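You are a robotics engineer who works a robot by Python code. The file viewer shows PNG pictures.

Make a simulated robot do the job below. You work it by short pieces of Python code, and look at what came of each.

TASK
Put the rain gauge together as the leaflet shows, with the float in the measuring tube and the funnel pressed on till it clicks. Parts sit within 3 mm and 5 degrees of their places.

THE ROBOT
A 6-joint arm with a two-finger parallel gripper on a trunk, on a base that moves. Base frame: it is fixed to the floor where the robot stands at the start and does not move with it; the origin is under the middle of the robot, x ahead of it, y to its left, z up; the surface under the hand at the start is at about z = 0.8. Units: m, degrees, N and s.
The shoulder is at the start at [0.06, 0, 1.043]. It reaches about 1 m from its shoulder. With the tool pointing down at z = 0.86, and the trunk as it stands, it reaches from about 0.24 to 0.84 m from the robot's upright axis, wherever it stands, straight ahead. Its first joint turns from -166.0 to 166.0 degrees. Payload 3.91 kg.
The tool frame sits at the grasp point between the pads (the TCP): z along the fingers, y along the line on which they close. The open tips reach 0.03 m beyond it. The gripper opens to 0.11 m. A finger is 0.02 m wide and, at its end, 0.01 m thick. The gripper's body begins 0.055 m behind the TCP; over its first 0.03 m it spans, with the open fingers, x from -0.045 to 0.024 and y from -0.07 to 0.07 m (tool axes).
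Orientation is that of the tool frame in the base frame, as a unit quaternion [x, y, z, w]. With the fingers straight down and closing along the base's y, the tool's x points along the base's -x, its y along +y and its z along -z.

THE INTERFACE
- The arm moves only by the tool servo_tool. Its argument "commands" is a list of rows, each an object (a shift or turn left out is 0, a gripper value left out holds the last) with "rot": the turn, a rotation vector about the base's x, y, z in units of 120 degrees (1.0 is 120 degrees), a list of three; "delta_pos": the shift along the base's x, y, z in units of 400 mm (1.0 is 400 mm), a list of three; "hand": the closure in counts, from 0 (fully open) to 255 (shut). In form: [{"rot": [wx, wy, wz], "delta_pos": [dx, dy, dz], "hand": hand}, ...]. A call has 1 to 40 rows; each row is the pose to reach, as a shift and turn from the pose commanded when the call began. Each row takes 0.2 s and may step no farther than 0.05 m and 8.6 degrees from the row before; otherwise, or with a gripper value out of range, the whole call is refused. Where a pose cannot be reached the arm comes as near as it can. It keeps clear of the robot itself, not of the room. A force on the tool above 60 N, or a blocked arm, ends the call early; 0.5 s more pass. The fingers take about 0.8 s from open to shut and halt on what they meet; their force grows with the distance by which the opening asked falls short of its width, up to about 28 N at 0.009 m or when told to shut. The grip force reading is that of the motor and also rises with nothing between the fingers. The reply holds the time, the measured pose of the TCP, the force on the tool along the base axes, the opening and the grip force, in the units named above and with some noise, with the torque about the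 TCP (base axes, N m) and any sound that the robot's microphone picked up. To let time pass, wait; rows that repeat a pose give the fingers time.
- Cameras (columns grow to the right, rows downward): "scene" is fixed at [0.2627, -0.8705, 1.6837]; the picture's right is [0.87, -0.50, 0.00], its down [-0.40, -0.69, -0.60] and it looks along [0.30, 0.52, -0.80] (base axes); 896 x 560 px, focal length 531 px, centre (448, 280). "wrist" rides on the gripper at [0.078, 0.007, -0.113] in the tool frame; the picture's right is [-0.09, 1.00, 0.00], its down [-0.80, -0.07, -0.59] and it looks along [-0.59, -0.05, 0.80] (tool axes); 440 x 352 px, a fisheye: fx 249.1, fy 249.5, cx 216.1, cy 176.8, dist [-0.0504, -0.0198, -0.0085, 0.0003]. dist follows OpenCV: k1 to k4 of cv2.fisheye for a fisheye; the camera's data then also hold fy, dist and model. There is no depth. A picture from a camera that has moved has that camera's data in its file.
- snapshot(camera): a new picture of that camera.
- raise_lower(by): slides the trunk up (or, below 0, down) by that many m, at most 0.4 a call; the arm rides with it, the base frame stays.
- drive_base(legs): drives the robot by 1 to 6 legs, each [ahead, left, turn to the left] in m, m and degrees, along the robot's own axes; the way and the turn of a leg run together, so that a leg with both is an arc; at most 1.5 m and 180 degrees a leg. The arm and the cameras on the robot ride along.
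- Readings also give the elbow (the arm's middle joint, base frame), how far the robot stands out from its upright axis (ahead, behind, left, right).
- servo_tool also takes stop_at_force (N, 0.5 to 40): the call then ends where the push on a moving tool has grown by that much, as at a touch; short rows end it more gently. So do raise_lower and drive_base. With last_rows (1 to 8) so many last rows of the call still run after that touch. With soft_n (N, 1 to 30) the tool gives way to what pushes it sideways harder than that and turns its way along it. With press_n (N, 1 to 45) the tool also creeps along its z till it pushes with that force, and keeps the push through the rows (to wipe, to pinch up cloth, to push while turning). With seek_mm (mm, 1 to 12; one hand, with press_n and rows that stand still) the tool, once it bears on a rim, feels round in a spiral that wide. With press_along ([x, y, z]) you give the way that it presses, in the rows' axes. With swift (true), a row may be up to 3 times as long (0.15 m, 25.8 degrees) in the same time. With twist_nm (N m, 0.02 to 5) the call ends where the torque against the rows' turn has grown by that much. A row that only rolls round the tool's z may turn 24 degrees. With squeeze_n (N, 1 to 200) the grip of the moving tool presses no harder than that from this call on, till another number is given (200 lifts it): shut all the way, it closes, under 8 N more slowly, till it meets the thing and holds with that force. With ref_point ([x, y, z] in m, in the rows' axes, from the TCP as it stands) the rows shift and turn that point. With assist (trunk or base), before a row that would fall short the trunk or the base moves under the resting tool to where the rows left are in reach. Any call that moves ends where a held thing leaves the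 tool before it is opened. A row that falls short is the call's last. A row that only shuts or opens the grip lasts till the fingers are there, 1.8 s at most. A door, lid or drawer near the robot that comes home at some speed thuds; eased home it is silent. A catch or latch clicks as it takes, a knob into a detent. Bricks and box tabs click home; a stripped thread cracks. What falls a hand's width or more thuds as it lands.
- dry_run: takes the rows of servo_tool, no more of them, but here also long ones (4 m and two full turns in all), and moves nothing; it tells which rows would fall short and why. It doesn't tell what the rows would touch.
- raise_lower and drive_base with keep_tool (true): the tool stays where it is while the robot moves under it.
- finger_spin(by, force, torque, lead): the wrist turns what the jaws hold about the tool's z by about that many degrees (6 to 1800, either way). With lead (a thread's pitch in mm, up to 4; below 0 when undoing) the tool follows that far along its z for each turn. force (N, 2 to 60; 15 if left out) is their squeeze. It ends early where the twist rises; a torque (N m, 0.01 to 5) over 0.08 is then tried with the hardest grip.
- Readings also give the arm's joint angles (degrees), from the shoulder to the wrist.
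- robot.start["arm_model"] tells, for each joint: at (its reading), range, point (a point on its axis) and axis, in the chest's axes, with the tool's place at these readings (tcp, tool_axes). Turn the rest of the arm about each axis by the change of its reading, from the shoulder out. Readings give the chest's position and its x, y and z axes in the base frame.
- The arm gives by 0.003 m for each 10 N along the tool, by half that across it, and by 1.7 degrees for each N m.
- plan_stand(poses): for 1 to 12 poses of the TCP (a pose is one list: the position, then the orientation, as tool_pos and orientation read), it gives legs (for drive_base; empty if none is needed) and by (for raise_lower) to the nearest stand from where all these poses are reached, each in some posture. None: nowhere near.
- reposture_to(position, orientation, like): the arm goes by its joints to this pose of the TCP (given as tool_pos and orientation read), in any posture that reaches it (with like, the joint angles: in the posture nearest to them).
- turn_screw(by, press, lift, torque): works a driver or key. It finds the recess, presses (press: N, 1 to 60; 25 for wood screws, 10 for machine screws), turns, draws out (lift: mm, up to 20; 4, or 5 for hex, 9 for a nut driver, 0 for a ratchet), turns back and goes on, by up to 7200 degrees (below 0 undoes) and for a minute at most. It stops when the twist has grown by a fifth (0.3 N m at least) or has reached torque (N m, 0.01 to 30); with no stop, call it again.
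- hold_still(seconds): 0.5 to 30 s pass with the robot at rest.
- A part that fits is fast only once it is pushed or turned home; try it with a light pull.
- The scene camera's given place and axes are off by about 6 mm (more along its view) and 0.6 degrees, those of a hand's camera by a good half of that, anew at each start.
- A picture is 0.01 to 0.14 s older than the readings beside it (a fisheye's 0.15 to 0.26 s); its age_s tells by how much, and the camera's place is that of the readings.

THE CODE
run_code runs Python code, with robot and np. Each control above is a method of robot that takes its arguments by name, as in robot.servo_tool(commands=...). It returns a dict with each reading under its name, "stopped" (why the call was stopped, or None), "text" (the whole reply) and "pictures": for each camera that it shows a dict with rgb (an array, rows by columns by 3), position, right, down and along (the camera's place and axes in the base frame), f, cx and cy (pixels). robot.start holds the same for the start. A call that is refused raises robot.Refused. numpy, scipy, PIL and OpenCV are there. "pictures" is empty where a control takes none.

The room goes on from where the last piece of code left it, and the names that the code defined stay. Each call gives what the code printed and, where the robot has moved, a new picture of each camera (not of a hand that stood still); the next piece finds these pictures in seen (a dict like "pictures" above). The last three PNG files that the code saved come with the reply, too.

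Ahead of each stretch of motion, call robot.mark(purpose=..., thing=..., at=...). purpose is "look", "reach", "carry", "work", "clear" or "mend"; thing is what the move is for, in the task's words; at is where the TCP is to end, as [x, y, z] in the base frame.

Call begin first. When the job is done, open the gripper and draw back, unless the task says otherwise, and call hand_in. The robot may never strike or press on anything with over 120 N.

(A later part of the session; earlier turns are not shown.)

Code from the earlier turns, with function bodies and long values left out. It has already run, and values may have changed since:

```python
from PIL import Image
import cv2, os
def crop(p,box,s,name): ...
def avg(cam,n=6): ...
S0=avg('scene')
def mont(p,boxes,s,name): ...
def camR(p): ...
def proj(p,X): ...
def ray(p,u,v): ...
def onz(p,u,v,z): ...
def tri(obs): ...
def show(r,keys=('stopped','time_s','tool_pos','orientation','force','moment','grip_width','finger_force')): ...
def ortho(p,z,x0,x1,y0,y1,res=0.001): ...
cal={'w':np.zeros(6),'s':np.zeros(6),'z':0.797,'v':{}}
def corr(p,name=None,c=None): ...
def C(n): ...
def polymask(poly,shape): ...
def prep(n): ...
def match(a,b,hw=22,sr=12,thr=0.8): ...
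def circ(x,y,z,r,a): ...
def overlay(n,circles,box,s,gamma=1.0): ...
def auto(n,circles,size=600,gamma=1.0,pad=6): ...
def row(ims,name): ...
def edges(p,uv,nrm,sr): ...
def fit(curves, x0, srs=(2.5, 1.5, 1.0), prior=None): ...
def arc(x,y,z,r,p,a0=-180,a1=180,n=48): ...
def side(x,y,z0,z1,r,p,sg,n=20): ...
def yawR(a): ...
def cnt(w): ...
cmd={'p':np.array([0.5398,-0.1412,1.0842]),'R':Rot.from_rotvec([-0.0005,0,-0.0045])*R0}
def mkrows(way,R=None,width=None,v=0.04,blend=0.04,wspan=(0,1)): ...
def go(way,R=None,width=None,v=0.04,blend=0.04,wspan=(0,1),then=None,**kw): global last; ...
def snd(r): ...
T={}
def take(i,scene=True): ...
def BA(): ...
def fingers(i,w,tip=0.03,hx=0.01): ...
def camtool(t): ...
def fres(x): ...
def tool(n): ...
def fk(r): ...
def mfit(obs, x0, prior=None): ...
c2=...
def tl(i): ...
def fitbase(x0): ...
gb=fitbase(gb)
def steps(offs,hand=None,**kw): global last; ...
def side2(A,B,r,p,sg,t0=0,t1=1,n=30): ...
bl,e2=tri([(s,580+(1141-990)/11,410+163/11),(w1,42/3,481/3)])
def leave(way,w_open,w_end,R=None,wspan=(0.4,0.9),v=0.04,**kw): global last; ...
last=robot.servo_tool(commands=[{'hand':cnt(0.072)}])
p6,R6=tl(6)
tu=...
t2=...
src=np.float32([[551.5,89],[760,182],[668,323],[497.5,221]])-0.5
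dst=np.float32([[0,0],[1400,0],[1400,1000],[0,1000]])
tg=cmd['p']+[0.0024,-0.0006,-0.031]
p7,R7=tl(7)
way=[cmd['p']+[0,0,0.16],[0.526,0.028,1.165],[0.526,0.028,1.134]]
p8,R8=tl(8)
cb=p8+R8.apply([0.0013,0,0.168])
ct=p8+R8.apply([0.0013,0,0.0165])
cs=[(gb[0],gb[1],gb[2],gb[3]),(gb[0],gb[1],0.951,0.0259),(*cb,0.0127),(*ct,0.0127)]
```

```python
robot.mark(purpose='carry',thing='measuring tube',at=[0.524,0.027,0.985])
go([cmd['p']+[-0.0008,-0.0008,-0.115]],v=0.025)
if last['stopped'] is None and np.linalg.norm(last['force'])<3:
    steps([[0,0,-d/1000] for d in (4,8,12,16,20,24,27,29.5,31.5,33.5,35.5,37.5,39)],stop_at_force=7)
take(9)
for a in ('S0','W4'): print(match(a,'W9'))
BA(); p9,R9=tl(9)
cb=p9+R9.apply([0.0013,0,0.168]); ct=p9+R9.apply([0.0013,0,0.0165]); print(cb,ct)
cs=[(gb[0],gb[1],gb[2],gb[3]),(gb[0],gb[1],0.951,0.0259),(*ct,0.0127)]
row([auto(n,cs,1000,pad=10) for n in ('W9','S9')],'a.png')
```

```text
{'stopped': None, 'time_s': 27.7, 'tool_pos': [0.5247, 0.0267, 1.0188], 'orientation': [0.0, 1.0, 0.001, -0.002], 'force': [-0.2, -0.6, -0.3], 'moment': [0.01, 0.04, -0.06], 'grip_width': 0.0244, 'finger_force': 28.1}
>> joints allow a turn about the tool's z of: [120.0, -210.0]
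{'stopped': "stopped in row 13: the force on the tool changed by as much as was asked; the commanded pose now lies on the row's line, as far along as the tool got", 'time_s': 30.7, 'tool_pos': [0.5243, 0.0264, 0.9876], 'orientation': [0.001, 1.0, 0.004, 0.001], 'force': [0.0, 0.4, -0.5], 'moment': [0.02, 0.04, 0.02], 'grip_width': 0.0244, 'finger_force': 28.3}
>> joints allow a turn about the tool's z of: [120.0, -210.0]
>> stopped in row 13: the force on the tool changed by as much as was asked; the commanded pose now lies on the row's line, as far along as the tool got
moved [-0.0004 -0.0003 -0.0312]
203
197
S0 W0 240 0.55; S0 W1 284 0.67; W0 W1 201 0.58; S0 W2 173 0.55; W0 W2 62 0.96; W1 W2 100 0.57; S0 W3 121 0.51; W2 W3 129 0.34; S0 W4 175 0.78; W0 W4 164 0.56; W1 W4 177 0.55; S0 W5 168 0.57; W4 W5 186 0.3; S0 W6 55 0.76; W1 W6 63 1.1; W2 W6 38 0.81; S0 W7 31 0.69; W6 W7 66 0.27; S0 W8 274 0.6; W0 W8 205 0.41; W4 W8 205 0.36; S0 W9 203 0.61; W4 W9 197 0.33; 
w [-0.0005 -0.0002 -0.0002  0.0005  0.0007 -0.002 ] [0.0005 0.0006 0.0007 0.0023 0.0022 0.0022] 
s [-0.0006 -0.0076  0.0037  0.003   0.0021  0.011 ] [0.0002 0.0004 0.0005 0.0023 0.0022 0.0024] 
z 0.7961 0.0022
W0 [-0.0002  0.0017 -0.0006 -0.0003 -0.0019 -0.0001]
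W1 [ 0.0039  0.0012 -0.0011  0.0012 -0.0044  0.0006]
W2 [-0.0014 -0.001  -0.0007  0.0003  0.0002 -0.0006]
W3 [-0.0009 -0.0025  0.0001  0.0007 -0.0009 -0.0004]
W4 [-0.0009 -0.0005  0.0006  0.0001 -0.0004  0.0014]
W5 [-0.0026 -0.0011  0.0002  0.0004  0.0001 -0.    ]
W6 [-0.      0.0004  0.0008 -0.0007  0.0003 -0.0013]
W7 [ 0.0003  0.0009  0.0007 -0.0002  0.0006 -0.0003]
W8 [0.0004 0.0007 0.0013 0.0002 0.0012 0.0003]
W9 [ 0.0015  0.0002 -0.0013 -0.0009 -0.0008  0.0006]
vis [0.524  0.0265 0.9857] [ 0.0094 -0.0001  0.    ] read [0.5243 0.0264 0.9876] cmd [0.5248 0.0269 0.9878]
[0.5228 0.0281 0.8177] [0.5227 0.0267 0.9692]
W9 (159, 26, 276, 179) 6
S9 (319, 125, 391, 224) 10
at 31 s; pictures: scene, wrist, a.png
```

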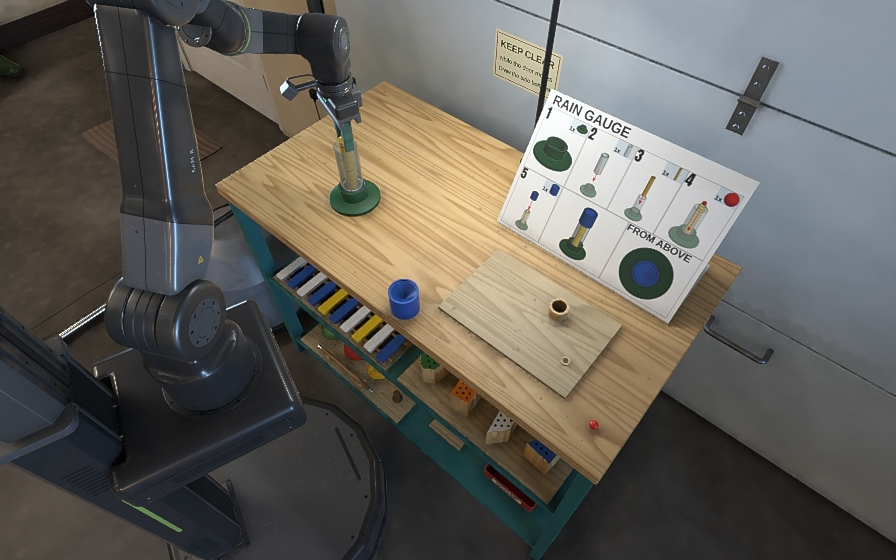

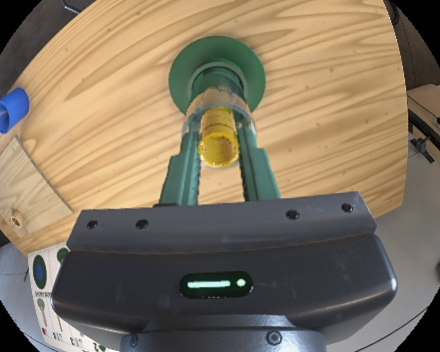

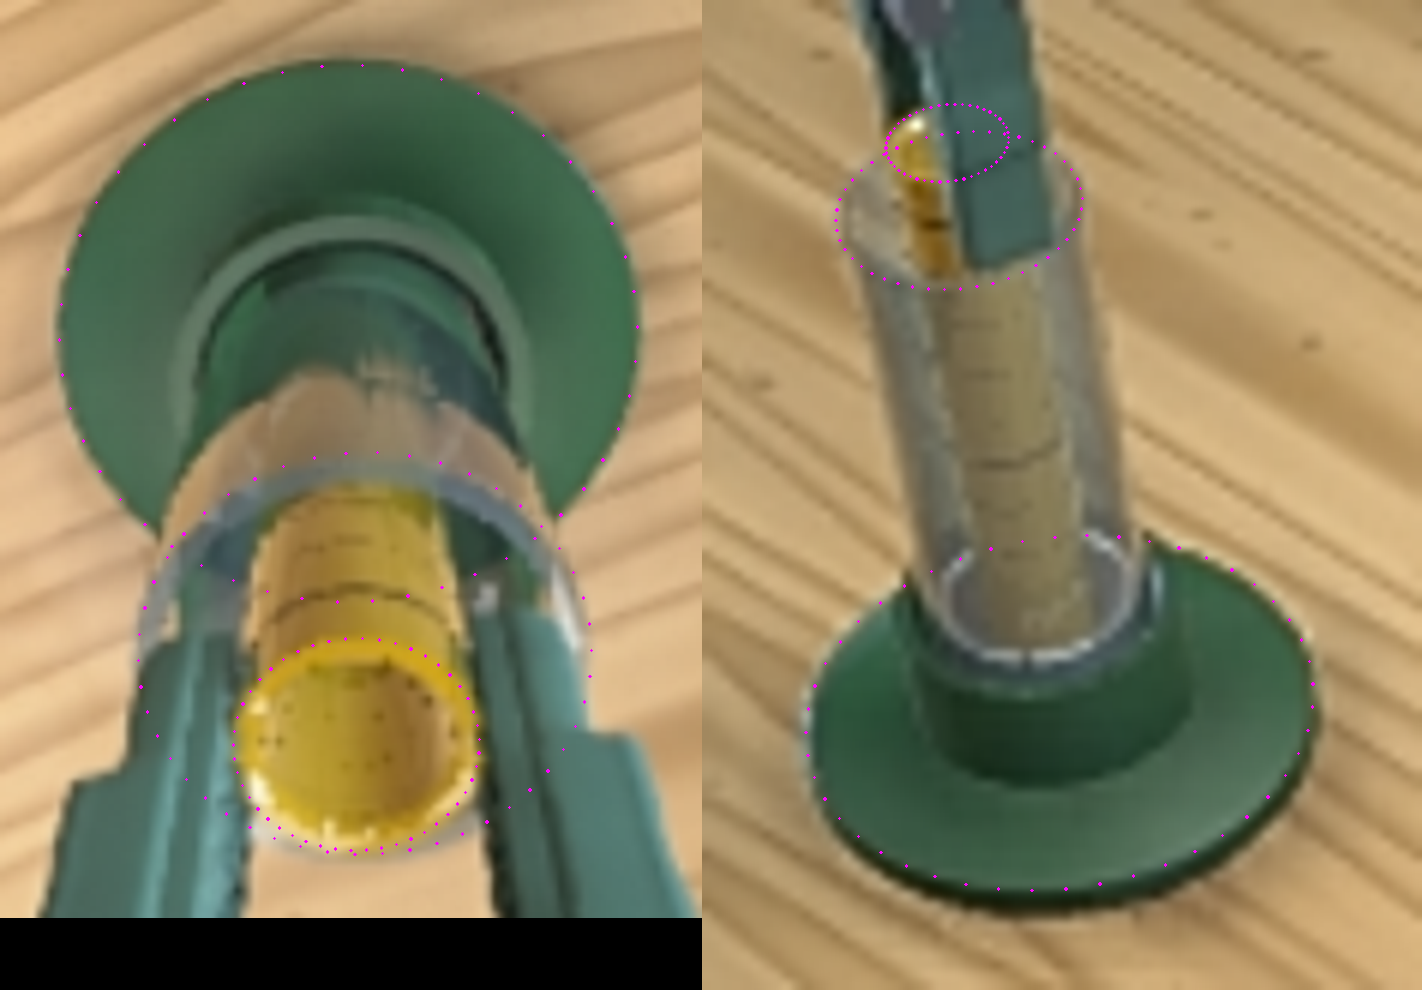

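```python
def redblob(n,guess,rad=14):
    p=C(n); u,v=proj(p,guess)[0]; x0,y0=max(0,int(u-rad)),max(0,int(v-rad)); a=np.asarray(p['rgb'],np.float32)[y0:int(v+rad),x0:int(u+rad)]
    a=cv2.resize(a,None,fx=4,fy=4,interpolation=cv2.INTER_CUBIC); m=((a[...,1]/(a[...,0]+1))<0.55).astype(np.uint8)
    c=max(cv2.findContours(m,cv2.RETR_EXTERNAL,cv2.CHAIN_APPROX_NONE)[0],key=cv2.contourArea); h=cv2.convexHull(c); mo=cv2.moments(h)
    return (p,x0+(mo['m10']/mo['m00']+.5)/4,y0+(mo['m01']/mo['m00']+.5)/4),np.sqrt(mo['m00']/np.pi)/4
ob=[redblob(n,bl) for n in ('S0','W6','W7')]; bl,e=tri([o[0] for o in ob]); print(bl,e,[o[1]*np.linalg.norm(bl-o[0][0]['position'])/o[0][0]['f'] for o in ob])
cmd['p']=np.array([0.5252,0.0272,0.9878])
way=[cmd['p']+[0,0,0.075],[bl[0]+0.002,bl[1]-0.001,0.96],[bl[0]+0.002,bl[1]-0.001,0.868]]
print(robot.dry_run(commands=mkrows(way))['text'])
robot.mark(purpose='clear',thing='measuring tube',at=cmd['p'].tolist())
last=robot.servo_tool(commands=[{'hand':cnt(0.042)}]); show(last); snd(last)
robot.mark(purpose='reach',thing='float',at=[bl[0],bl[1],0.83])
go(way,v=0.045,blend=0.04)
take(10)
for a in ('S0','W6'): print(match(a,'W10'))
BA(); p10,R10=tl(10)
ob=[redblob(n,bl,25) for n in ('S0','W6','W10')]; bl,e=tri([o[0] for o in ob]); print(bl,e,[o[1]*np.linalg.norm(bl-o[0][0]['position'])/o[0][0]['f'] for o in ob]); print(bl-p10, onz(*ob[2][0],cal['z']+0.008)-p10)
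row([auto('W10',[(*bl,0.008)],700,pad=40),auto('S10',[(*bl,0.008)],700,pad=40)],'a.png')
```

```text
[ 0.6495 -0.6851  0.8033] [0.0, 0.0001, 0.0001] [np.float64(0.008565803256985433), np.float64(0.007671284953074475), np.float64(0.007536264447440216)]
every row is in reach
{'stopped': None, 'time_s': 31.4, 'tool_pos': [0.5247, 0.0267, 0.9875], 'orientation': [0.0, 1.0, 0.001, -0.002], 'force': [0.3, 0.2, 2.1], 'moment': [0.08, 0.0, 0.0], 'grip_width': 0.0419, 'finger_force': 0.6}
>> mean force: [0.19, 0.55, 1.36]
>> joints allow a turn about the tool's z of: [120.0, -210.0]
{'stopped': None, 'time_s': 36.8, 'tool_pos': [0.6516, -0.6883, 0.867], 'orientation': [0.0, 1.0, 0.0, -0.001], 'force': [-0.3, 0.0, 0.5], 'moment': [0.03, 0.02, 0.01], 'grip_width': 0.0415, 'finger_force': 0.1}
>> joints allow a turn about the tool's z of: [200.0, -140.0]
5
2
S0 W0 240 0.55; S0 W1 284 0.67; W0 W1 201 0.58; S0 W2 173 0.55; W0 W2 62 0.96; W1 W2 100 0.58; S0 W3 121 0.51; W2 W3 129 0.34; S0 W4 175 0.78; W0 W4 164 0.55; W1 W4 177 0.55; S0 W5 168 0.57; W4 W5 186 0.3; S0 W6 55 0.76; W1 W6 63 1.1; W2 W6 38 0.81; S0 W7 31 0.73; W6 W7 66 0.27; S0 W8 274 0.6; W0 W8 205 0.41; W4 W8 205 0.36; S0 W9 203 0.6; W4 W9 197 0.33; S0 W10 5 0.18; 
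w [-0.0004 -0.0002 -0.0002  0.0004  0.0007 -0.0019] [0.0005 0.0006 0.0006 0.0023 0.0022 0.0022] 
s [-0.0006 -0.0075  0.0038  0.0028  0.0019  0.0119] [0.0002 0.0003 0.0004 0.0023 0.0022 0.0023] 
z 0.7963 0.0021
W0 [-0.0002  0.0017 -0.0007 -0.0001 -0.0021 -0.0001]
W1 [ 0.004   0.0011 -0.0011  0.0013 -0.0043  0.0006]
W2 [-0.0013 -0.001  -0.0008  0.0002  0.0004 -0.0006]
W3 [-0.0008 -0.0025  0.0001  0.0007 -0.0008 -0.0003]
W4 [-0.0009 -0.0006  0.0005  0.0002 -0.0005  0.0014]
W5 [-0.0026 -0.0011  0.0002  0.0005  0.      0.0001]
W6 [ 0.0002  0.0006  0.0008 -0.0008  0.0005 -0.0013]
W7 [ 0.0005  0.0011  0.0007 -0.0003  0.0009 -0.0003]
W8 [0.0004 0.0007 0.0012 0.0003 0.0011 0.0002]
W9 [ 0.0015  0.0001 -0.0014 -0.0009 -0.0008  0.0006]
W10 [-0.0008 -0.0002  0.0005  0.0001 -0.0006 -0.0002]
vis [ 0.6527 -0.6862  0.8647] [0.0006 0.0024 0.0013] read [ 0.6516 -0.6883  0.867 ] cmd [ 0.6515 -0.6861  0.868 ]
[ 0.6494 -0.6846  0.8038] [0.0001, 0.0001, 0.0001] [np.float64(0.0085560487979866), np.float64(0.00765913934832469), np.float64(0.007903019389431854)]
[-0.0033  0.0015 -0.0609] [-0.0035  0.0016 -0.0604]
W10 (169, 69, 271, 169) 6
S10 (549, 380, 639, 470) 7
at 37 s; pictures: scene, wrist, a.png
```

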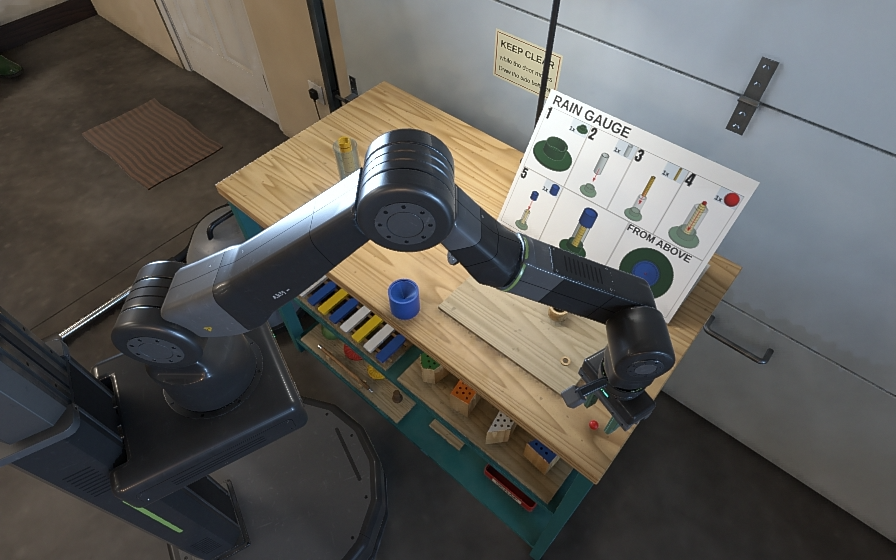

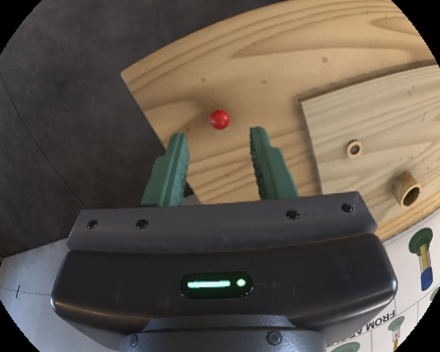

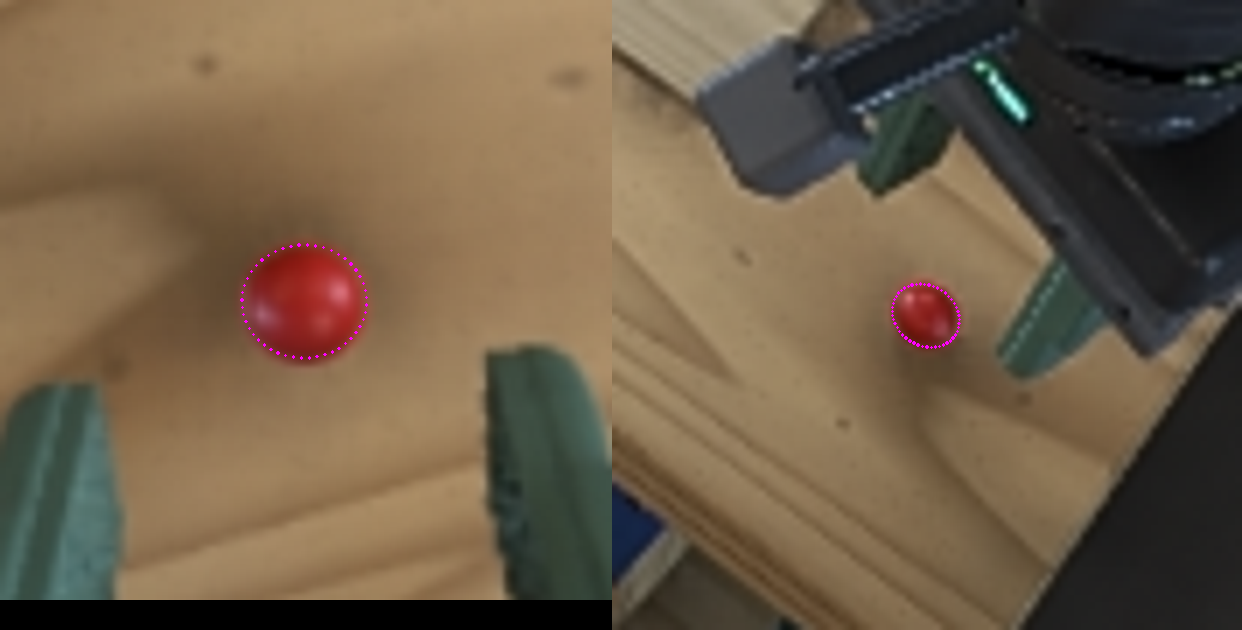

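```python
tg=cmd['p']+[-0.0034,0.0015,-0.036]
robot.mark(purpose='reach',thing='float',at=tg.tolist())
go([tg],v=0.018,width=0.03,then=255,squeeze_n=7.5)
take(11)
p11,R11=tl(11)
ob=[redblob(n,bl,25) for n in ('S11','W11')]; b2,e=tri([o[0] for o in ob]); print(b2,e,[o[1]*np.linalg.norm(b2-o[0][0]['position'])/o[0][0]['f'] for o in ob]); print(b2-p11, onz(*ob[1][0],cal['z']+0.0078)-p11)
row([auto('W11',[(*bl,0.008)],700,pad=40),auto('S11',[(*bl,0.008)],700,pad=40)],'a.png')
```

```text
{'stopped': None, 'time_s': 39.9, 'tool_pos': [0.6471, -0.6858, 0.8297], 'orientation': [0.001, 1.0, 0.003, -0.001], 'force': [0.3, 0.5, -0.3], 'moment': [0.01, -0.02, -0.03], 'grip_width': 0.0148, 'finger_force': 6.8}
>> joints allow a turn about the tool's z of: [200.0, -140.0]
vis [ 0.6473 -0.6838  0.829 ] [0.0067 0.0014 0.0014] read [ 0.6471 -0.6858  0.8297] cmd [ 0.6481 -0.6846  0.832 ]
[ 0.6424 -0.6827  0.8162] [0.0007, 0.0007] [np.float64(0.0066815270619088275), np.float64(0.007014630803661227)]
[-0.0049  0.0011 -0.0129] [ 0.0013  0.0005 -0.0249]
W11 (165, 97, 270, 199) 6
S11 (549, 380, 639, 470) 7
at 40 s; pictures: scene, wrist, a.png
```

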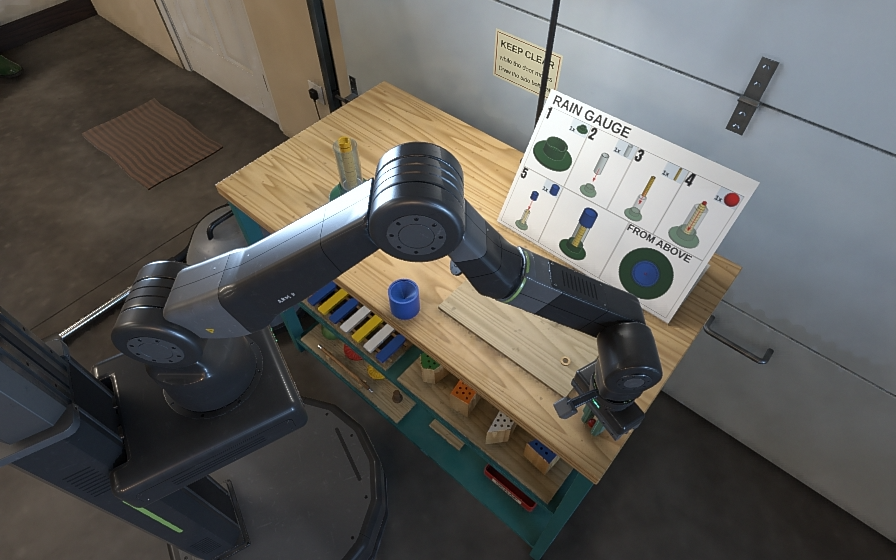

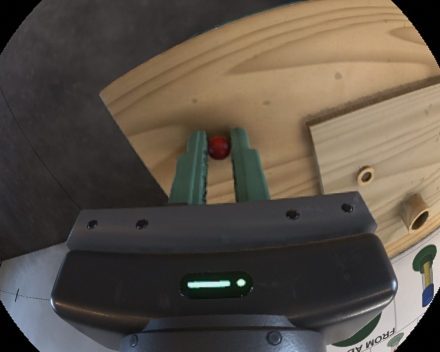

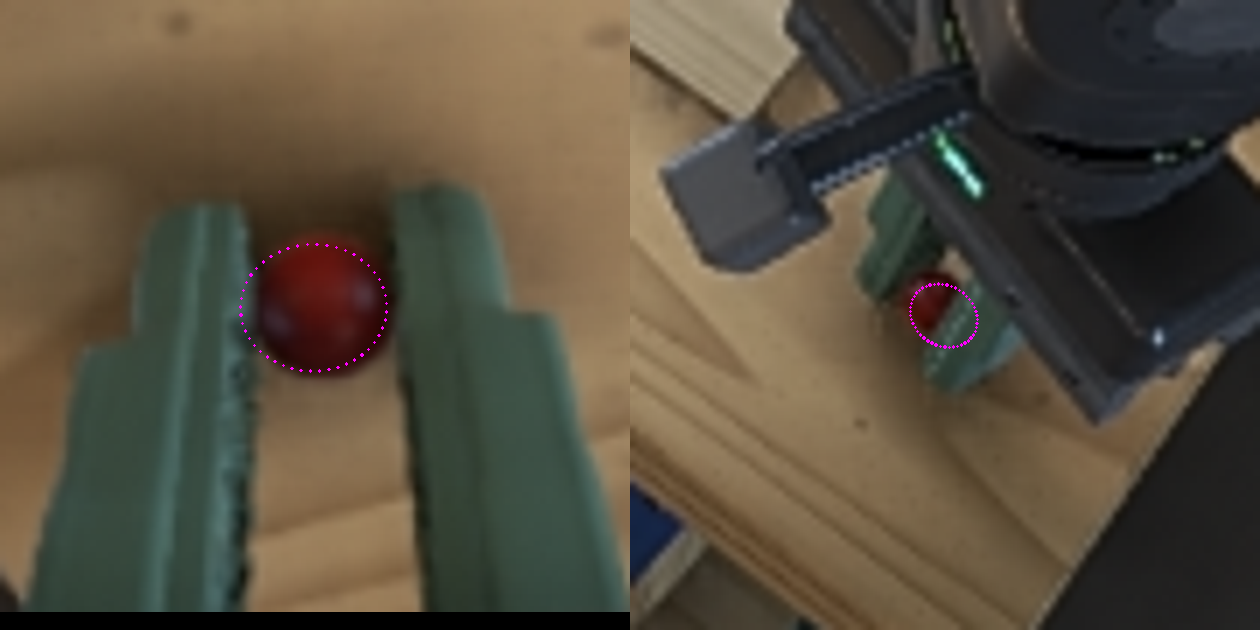

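```python
robot.mark(purpose='carry',thing='float',at=[0.522,0.027,1.003])
go([cmd['p']+[0,0,0.12],[0.5235,0.0262,1.062],[0.5235,0.0262,1.033]],v=0.042,blend=0.06)
take(12)
for a in ('S0','W4','W9'): print(match(a,'W12'))
BA(); p12,R12=tl(12)
o_=redblob('W12',p12+[0.0015,0.0004,-0.025],16); print(o_[0][1:],o_[1],ob[1][0][1:]); bh=onz(*o_[0],p12[2]-0.025); print(bh)
cs=[(gb[0],gb[1],0.951,0.0259),(0.523,0.0275,0.969,0.0127),(*bh,0.0078)]
row([auto(n,cs,900,pad=10) for n in ('W12','S12')],'a.png')
```

```text
{'stopped': None, 'time_s': 45.6, 'tool_pos': [0.5215, 0.0254, 1.0294], 'orientation': [-0.001, 1.0, 0.001, -0.001], 'force': [0.6, -0.7, -0.7], 'moment': [0.0, -0.04, -0.02], 'grip_width': 0.0148, 'finger_force': 6.9}
>> joints allow a turn about the tool's z of: [120.0, -210.0]
227
206
238
S0 W0 240 0.54; S0 W1 284 0.67; W0 W1 201 0.57; S0 W2 173 0.54; W0 W2 62 0.98; W1 W2 100 0.57; S0 W3 121 0.51; W2 W3 129 0.33; S0 W4 175 0.78; W0 W4 164 0.55; W1 W4 177 0.55; S0 W5 168 0.57; W4 W5 186 0.3; S0 W6 55 0.75; W1 W6 63 1.11; W2 W6 38 0.82; S0 W7 31 0.74; W6 W7 66 0.27; S0 W8 274 0.6; W0 W8 205 0.41; W4 W8 205 0.36; S0 W9 203 0.6; W4 W9 197 0.31; S0 W10 5 0.16; S0 W12 227 0.56; W4 W12 206 0.31; W9 W12 238 0.26; 
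w [-0.0004 -0.0002 -0.0002  0.0004  0.0007 -0.0019] [0.0005 0.0005 0.0006 0.0023 0.0022 0.0022] 
s [-0.0006 -0.0075  0.0037  0.0028  0.0019  0.0122] [0.0002 0.0003 0.0004 0.0023 0.0022 0.0023] 
z 0.7964 0.0021
W0 [-0.0001  0.0016 -0.0007 -0.0001 -0.0023 -0.0002]
W1 [ 0.004   0.0011 -0.0012  0.0013 -0.0045  0.0005]
W2 [-0.0013 -0.001  -0.0008  0.0002  0.0003 -0.0006]
W3 [-0.0008 -0.0025  0.      0.0007 -0.0009 -0.0003]
W4 [-0.0009 -0.0006  0.0005  0.0003 -0.0007  0.0014]
W5 [-0.0025 -0.0012  0.0001  0.0005 -0.0002  0.    ]
W6 [ 0.0003  0.0006  0.0008 -0.0008  0.0006 -0.0013]
W7 [ 0.0005  0.0011  0.0007 -0.0003  0.0009 -0.0003]
W8 [0.0004 0.0006 0.0012 0.0003 0.001  0.0001]
W9 [ 0.0016  0.0002 -0.0014 -0.0008 -0.001   0.0006]
W10 [-0.0008 -0.0002  0.0004  0.0001 -0.0005 -0.0002]
W12 [-0.0004  0.0004  0.0003 -0.0002  0.0009  0.0003]
vis [0.5222 0.0276 1.029 ] [0.0018 0.002  0.0004] read [0.5215 0.0254 1.0294] cmd [0.5235 0.0262 1.033 ]
(219.0242489043772, 148.7279093405143) 11.206834721159758 (219.13348698219124, 147.61908996322106)
[0.5243 0.0278 1.004 ]
W12 (177, 76, 260, 169) 9
S12 (322, 112, 367, 164) 17
at 46 s; pictures: scene, wrist, a.png
```

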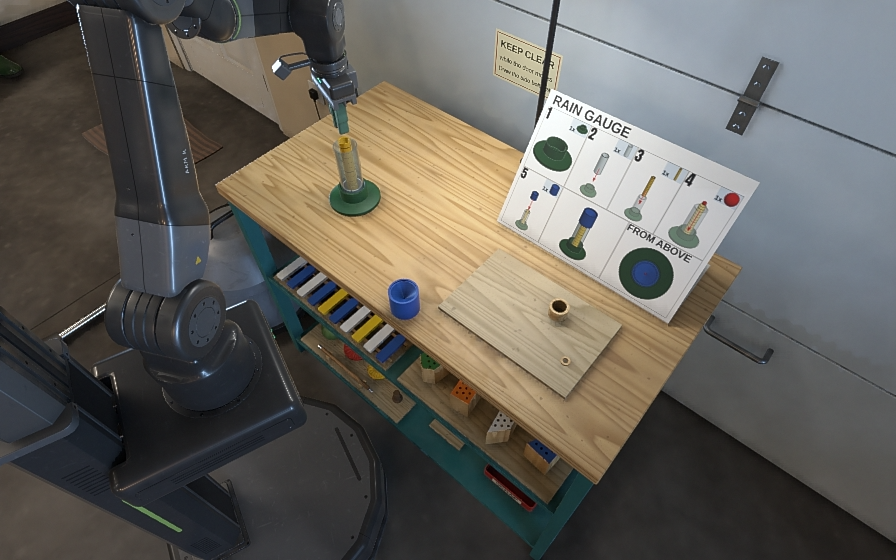

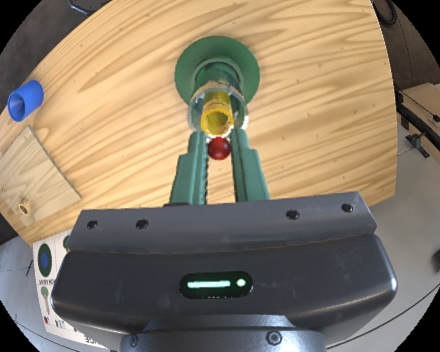

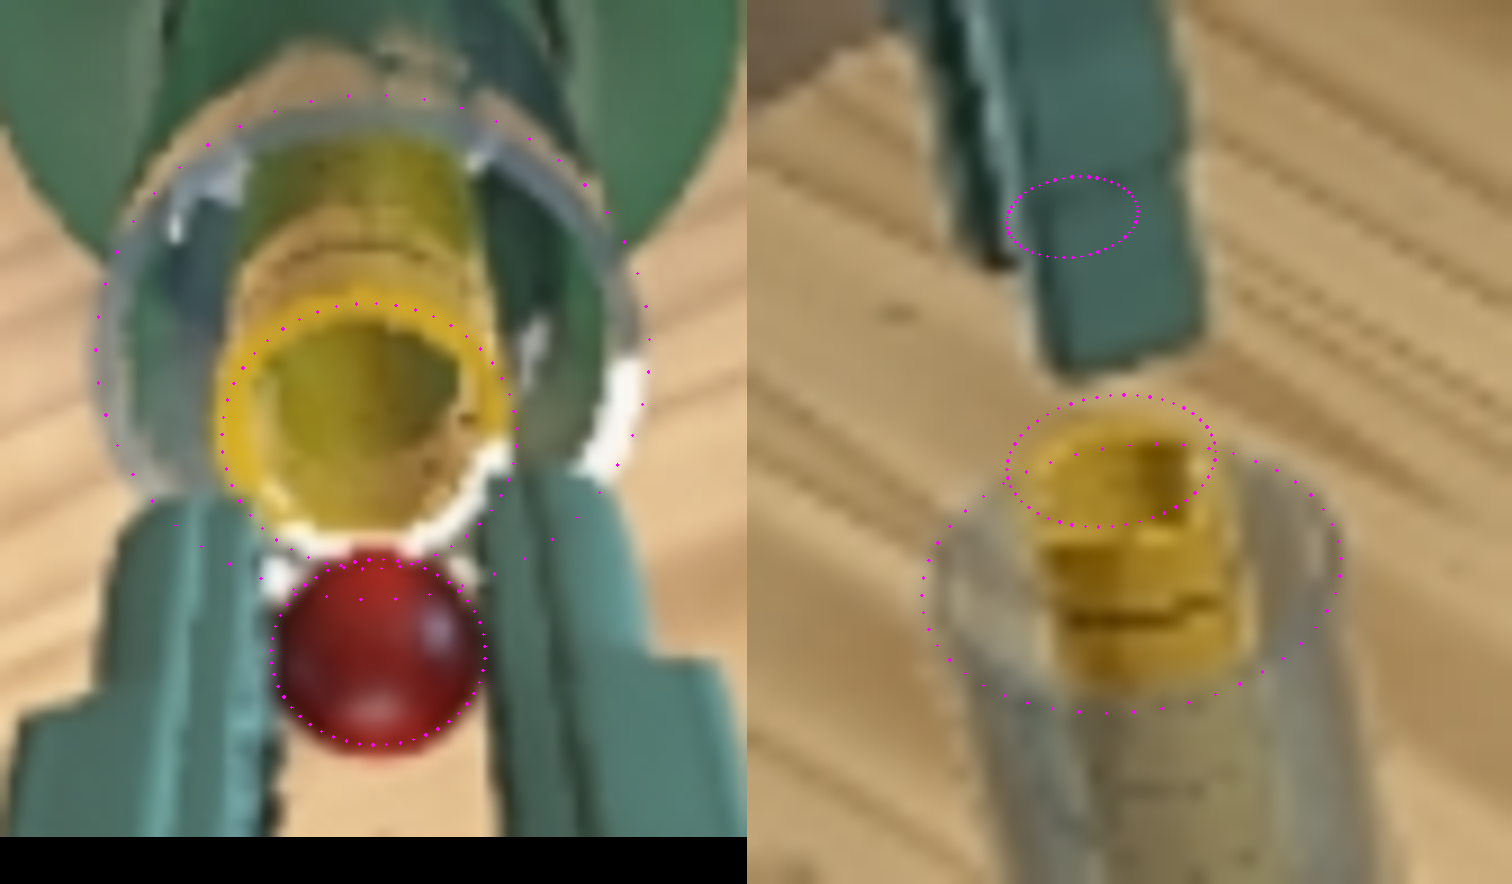

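```python
tt=mfit([('W12',np.array([[211,425],[516,420],[365,285],[330,558],[420,548]])/9+[177,76],lambda x:x),('S12',np.array([[1005-747,485],[1222-747,470],[1112-747,405],[1115-747,545]])/17+[322,112],lambda x:x)],[0.523,0.0275,0.969,0.013])
d=np.r_[tt[:2]-bh[:2],tt[2]+0.0325-p12[2]]; print(d)
robot.mark(purpose='carry',thing='float',at=(np.array(last['tool_pos'])+d).tolist())
go([cmd['p']+d],v=0.012)
take(13)
print(match('W12','W13'),match('S0','W13'))
import io,contextlib
def qBA():
    with contextlib.redirect_stdout(io.StringIO()): BA()
qBA(); p13,R13=tl(13)
bh=onz(C('W13'),*o_[0][1:],p13[2]-0.025); print(bh,bh-tt[:3])
cs=[tt,(*bh,0.0078)]
row([auto(n,cs,700,pad=15) for n in ('W13','S13')],'a.png')
```

```text
[0.5224 0.027  0.9673 0.0132] [-0.   0.1 -0.   0.1 -0.3 -0.1  0.2  0.3  0.1]
[-0.0019 -0.0007 -0.0293]
{'stopped': None, 'time_s': 46.9, 'tool_pos': [0.5211, 0.024, 1.0019], 'orientation': [-0.001, 1.0, 0.001, -0.001], 'force': [-0.3, -0.6, -0.3], 'moment': [-0.01, 0.01, 0.01], 'grip_width': 0.0148, 'finger_force': 7.4}
>> joints allow a turn about the tool's z of: [120.0, -210.0]
253 214
vis [0.5211 0.0247 1.0023] [0.0022 0.0017 0.0005] read [0.5211 0.024  1.0019] cmd [0.5216 0.0255 1.0037]
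[0.5233 0.0249 0.9773] [ 0.0009 -0.0021  0.0101]
W13 (187, 107, 256, 174) 10
S13 (321, 119, 365, 160) 15
at 47 s; pictures: scene, wrist, a.png
```

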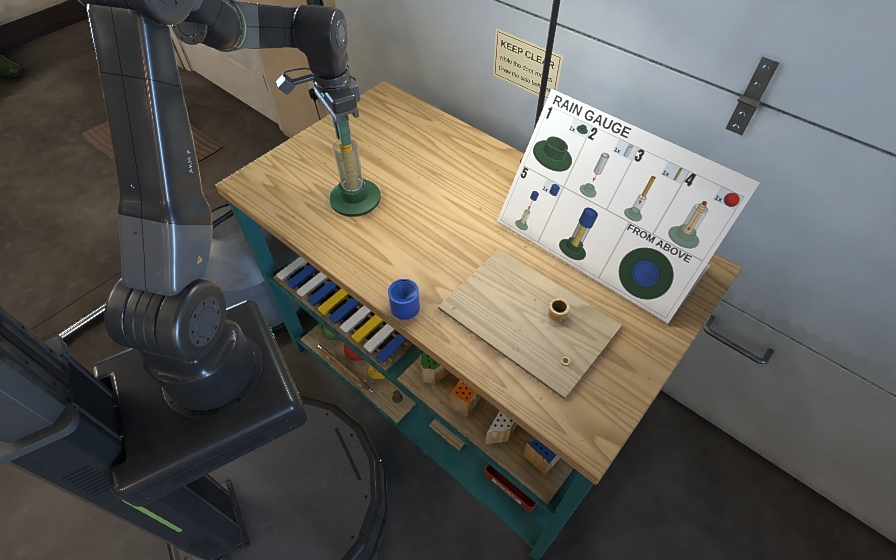

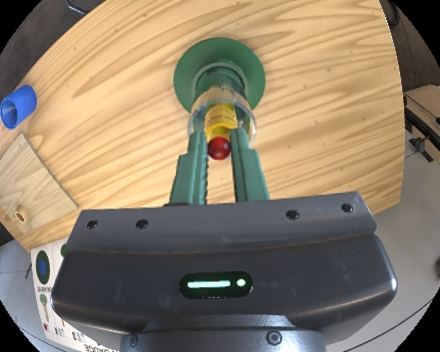

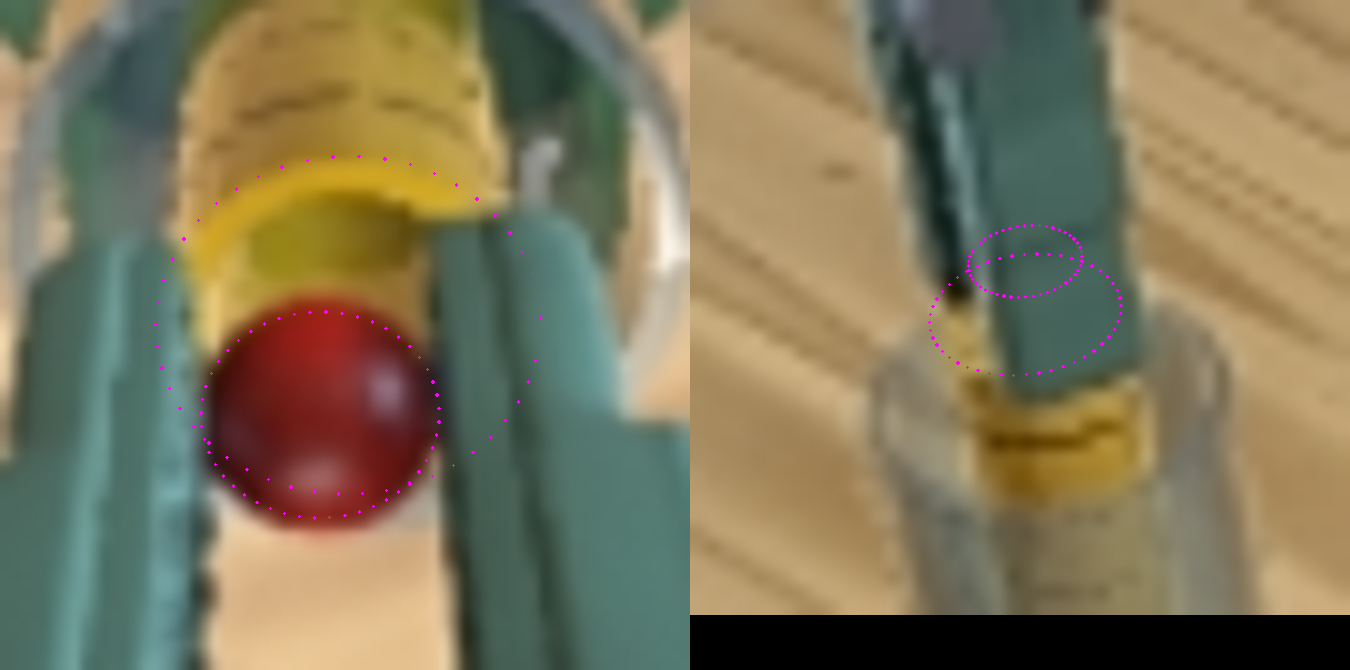

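```python
d=np.array([-0.0008,0.0013,-0.003])
robot.mark(purpose='carry',thing='float',at=(np.array(last['tool_pos'])+d).tolist())
last=robot.servo_tool(commands=[{'delta_pos':(d/0.8).tolist()},{'delta_pos':(d/0.4).tolist()},{'delta_pos':(d/0.4).tolist(),'hand':cnt(0.022)}]); cmd['p']=cmd['p']+d
show(last); snd(last)
take(14)
cs=[tt,(gb[0],gb[1],gb[2],gb[3])]
row([auto(n,cs,900,pad=15) for n in ('W14','S14')],'a.png')
vf=('S0','W1','W8','W12')
fu=fit([(n,lambda x,p:arc(x[0],x[1],x[2],x[3],p,100,260)) for n in vf]+[(n,lambda x,p:arc(x[0],x[1],cal['z'],x[3],p,-80,80)) for n in vf]+[(n,lambda x,p,sg=sg:side(x[0],x[1],.802,.847,x[3],p,sg)) for n in vf for sg in (1,-1)],[0.484,-0.3045,0.8515,0.029])
```

```text
{'stopped': None, 'time_s': 47.8, 'tool_pos': [0.5198, 0.0259, 1.0018], 'orientation': [-0.001, 1.0, 0.0, 0.0], 'force': [-0.1, -0.2, 3.1], 'moment': [-0.03, -0.04, -0.02], 'grip_width': 0.0219, 'finger_force': 0.1}
>> joints allow a turn about the tool's z of: [120.0, -210.0]
>> heard: thud
W14 (156, 24, 279, 175) 5
S14 (314, 120, 395, 230) 8
n 531 med 0.1 [ 0.4845 -0.3043  0.8517  0.0293]
at 48 s; pictures: scene, wrist, a.png
```

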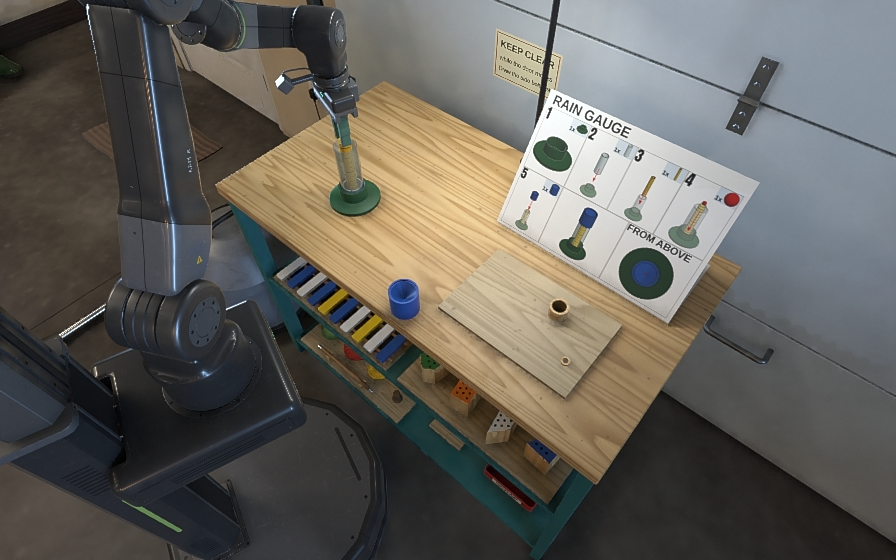

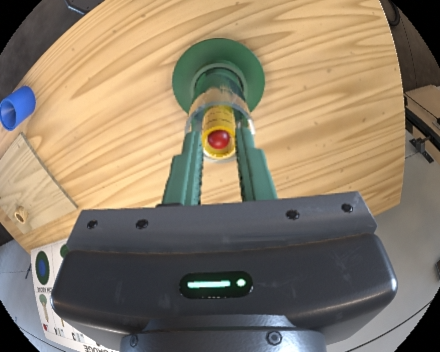

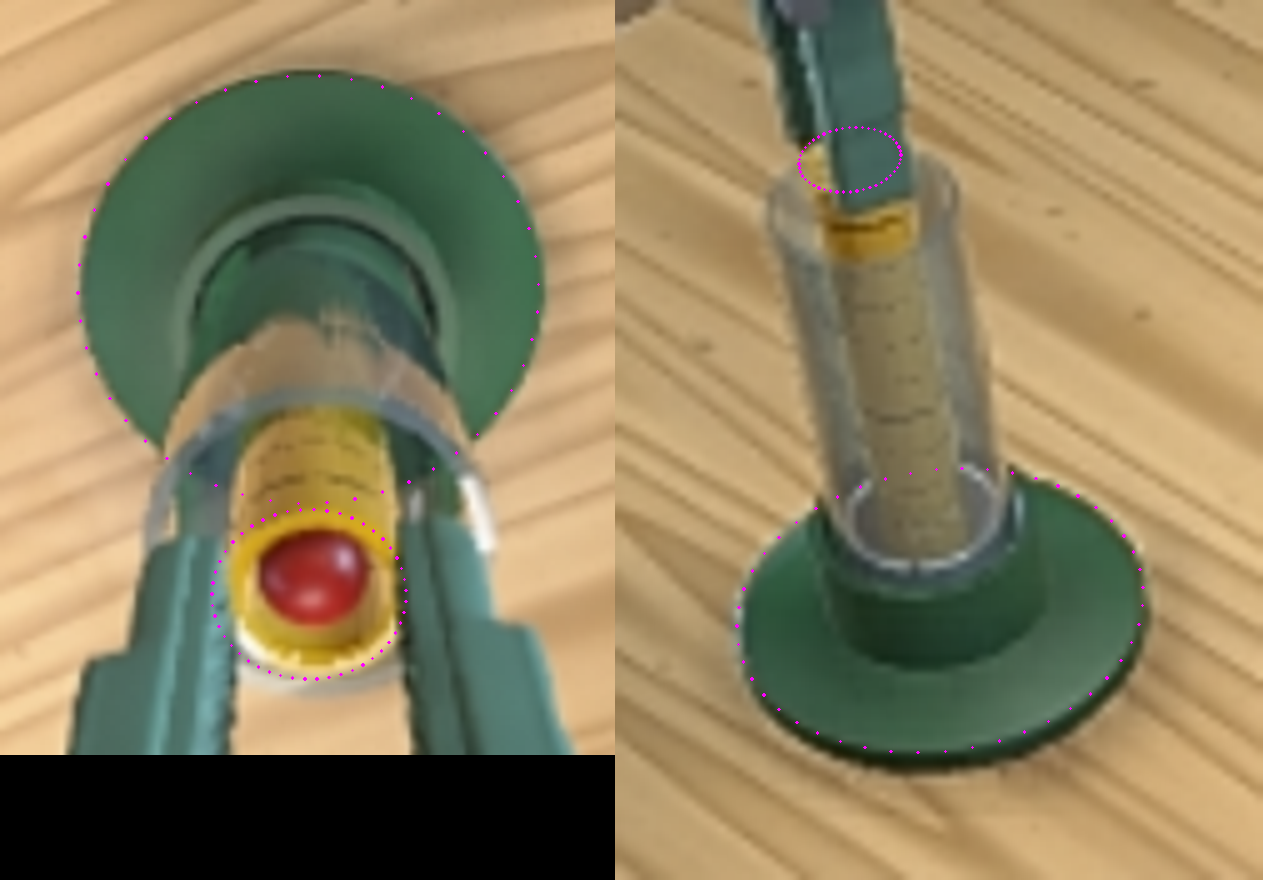

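```python
robot.mark(purpose='reach',thing='funnel',at=[fu[0],fu[1],0.843])
go([cmd['p']+[0,0,0.045],[fu[0]+0.012,-0.12,1.04],[fu[0]+0.001,fu[1]-0.001,0.95],[fu[0]+0.001,fu[1]-0.001,0.90]],width=0.085,wspan=(0.15,0.7),v=0.04,blend=0.04,squeeze_n=200)
take(15)
for a in ('S0','W1','W2'): print(match(a,'W15'))
qBA(); p15,R15=tl(15)
vf=('S0','W1','W15')
fu=fit([(n,lambda x,p:arc(x[0],x[1],x[2],x[3],p,100,260)) for n in vf]+[(n,lambda x,p:arc(x[0],x[1],cal['z'],x[3],p,-60,60)) for n in vf]+[(n,lambda x,p,sg=sg:side(x[0],x[1],.802,.847,x[3],p,sg)) for n in vf for sg in (1,-1)],fu)
print(fu[:3]-p15)
cs=[fu,(fu[0],fu[1],cal['z'],fu[3])]
row([auto('W15',cs,800,pad=15),auto('S15',[tt,(gb[0],gb[1],gb[2],gb[3])],800)],'a.png')
```

```text
{'stopped': None, 'time_s': 51.4, 'tool_pos': [0.4851, -0.306, 0.8993], 'orientation': [-0.001, 1.0, -0.001, 0.0], 'force': [0.0, 0.3, 0.5], 'moment': [0.01, -0.02, -0.02], 'grip_width': 0.085, 'finger_force': 0.2}
>> joints allow a turn about the tool's z of: [160.0, -180.0]
104
58
66
vis [ 0.4851 -0.3047  0.898 ] [-0.0018  0.0001  0.0028] read [ 0.4851 -0.306   0.8993] cmd [ 0.4855 -0.3053  0.9   ]
n 397 med 0.19 [ 0.4842 -0.3038  0.8521  0.0294]
[-0.0009  0.0009 -0.0459]
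W15 (164, 59, 275, 180) 6
S15 (323, 129, 386, 220) 8
at 51 s; pictures: scene, wrist, a.png
```

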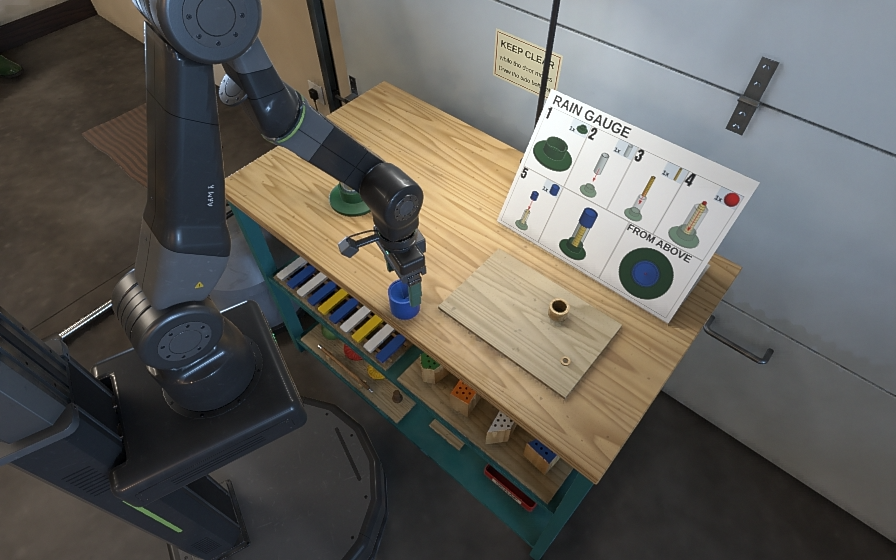

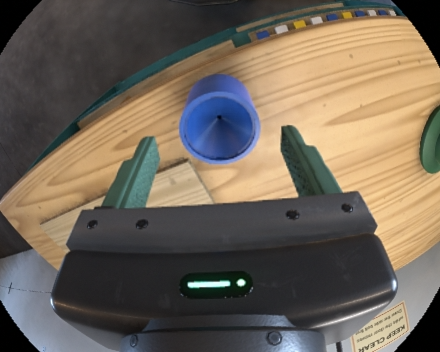

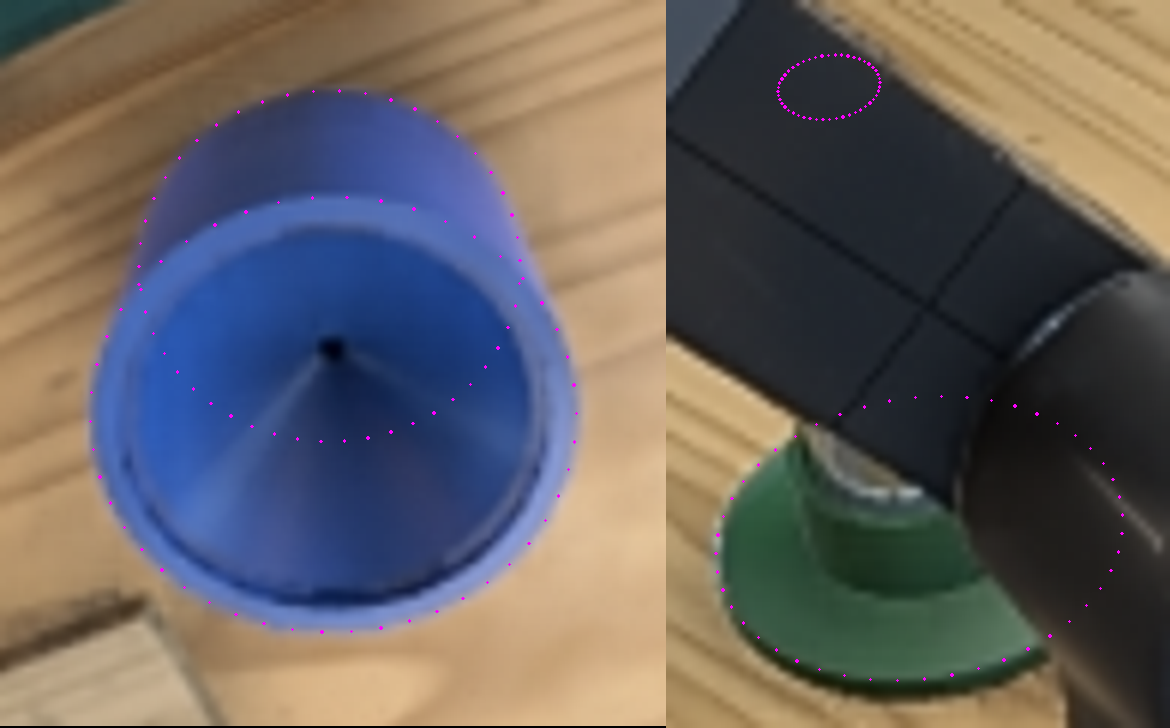

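```python
tg=cmd['p']+[-0.0009,0.0005,-0.055]
robot.mark(purpose='reach',thing='funnel',at=tg.tolist())
go([tg],v=0.022,then=255)
take(16)
for a in ('S0','W15'): print(match(a,'W16'))
qBA(); p16,R16=tl(16)
n='W16'
f2=fit([(n,lambda x,p:arc(x[0],x[1],fu[2],fu[3],p,-50,50)),(n,lambda x,p:arc(x[0],x[1],cal['z'],fu[3],p,-60,60))],fu[:2])
fin=R16.inv().apply(np.r_[f2,cal['z']]-p16); print(fin)
cs=[(*f2,fu[2],fu[3]),(*f2,cal['z'],fu[3])]
row([auto('W16',cs,800,pad=15),auto('S16',cs,600,pad=15)],'a.png')
```

```text
{'stopped': None, 'time_s': 53.9, 'tool_pos': [0.4844, -0.3069, 0.8435], 'orientation': [-0.001, 1.0, -0.001, -0.001], 'force': [0.3, -0.8, 1.7], 'moment': [0.03, -0.04, -0.01], 'grip_width': 0.0586, 'finger_force': 27.9}
>> joints allow a turn about the tool's z of: [160.0, -180.0]
68
93
vis [ 0.4849 -0.3041  0.8424] [-0.002   0.0011  0.0021] read [ 0.4844 -0.3069  0.8435] cmd [ 0.4846 -0.3048  0.845 ]
n 95 med 0.11 [ 0.4846 -0.304 ]
[0.0002 0.0002 0.0463]
W16 (150, 77, 289, 232) 5
S16 (372, 263, 436, 335) 8
at 54 s; pictures: scene, wrist, a.png
```

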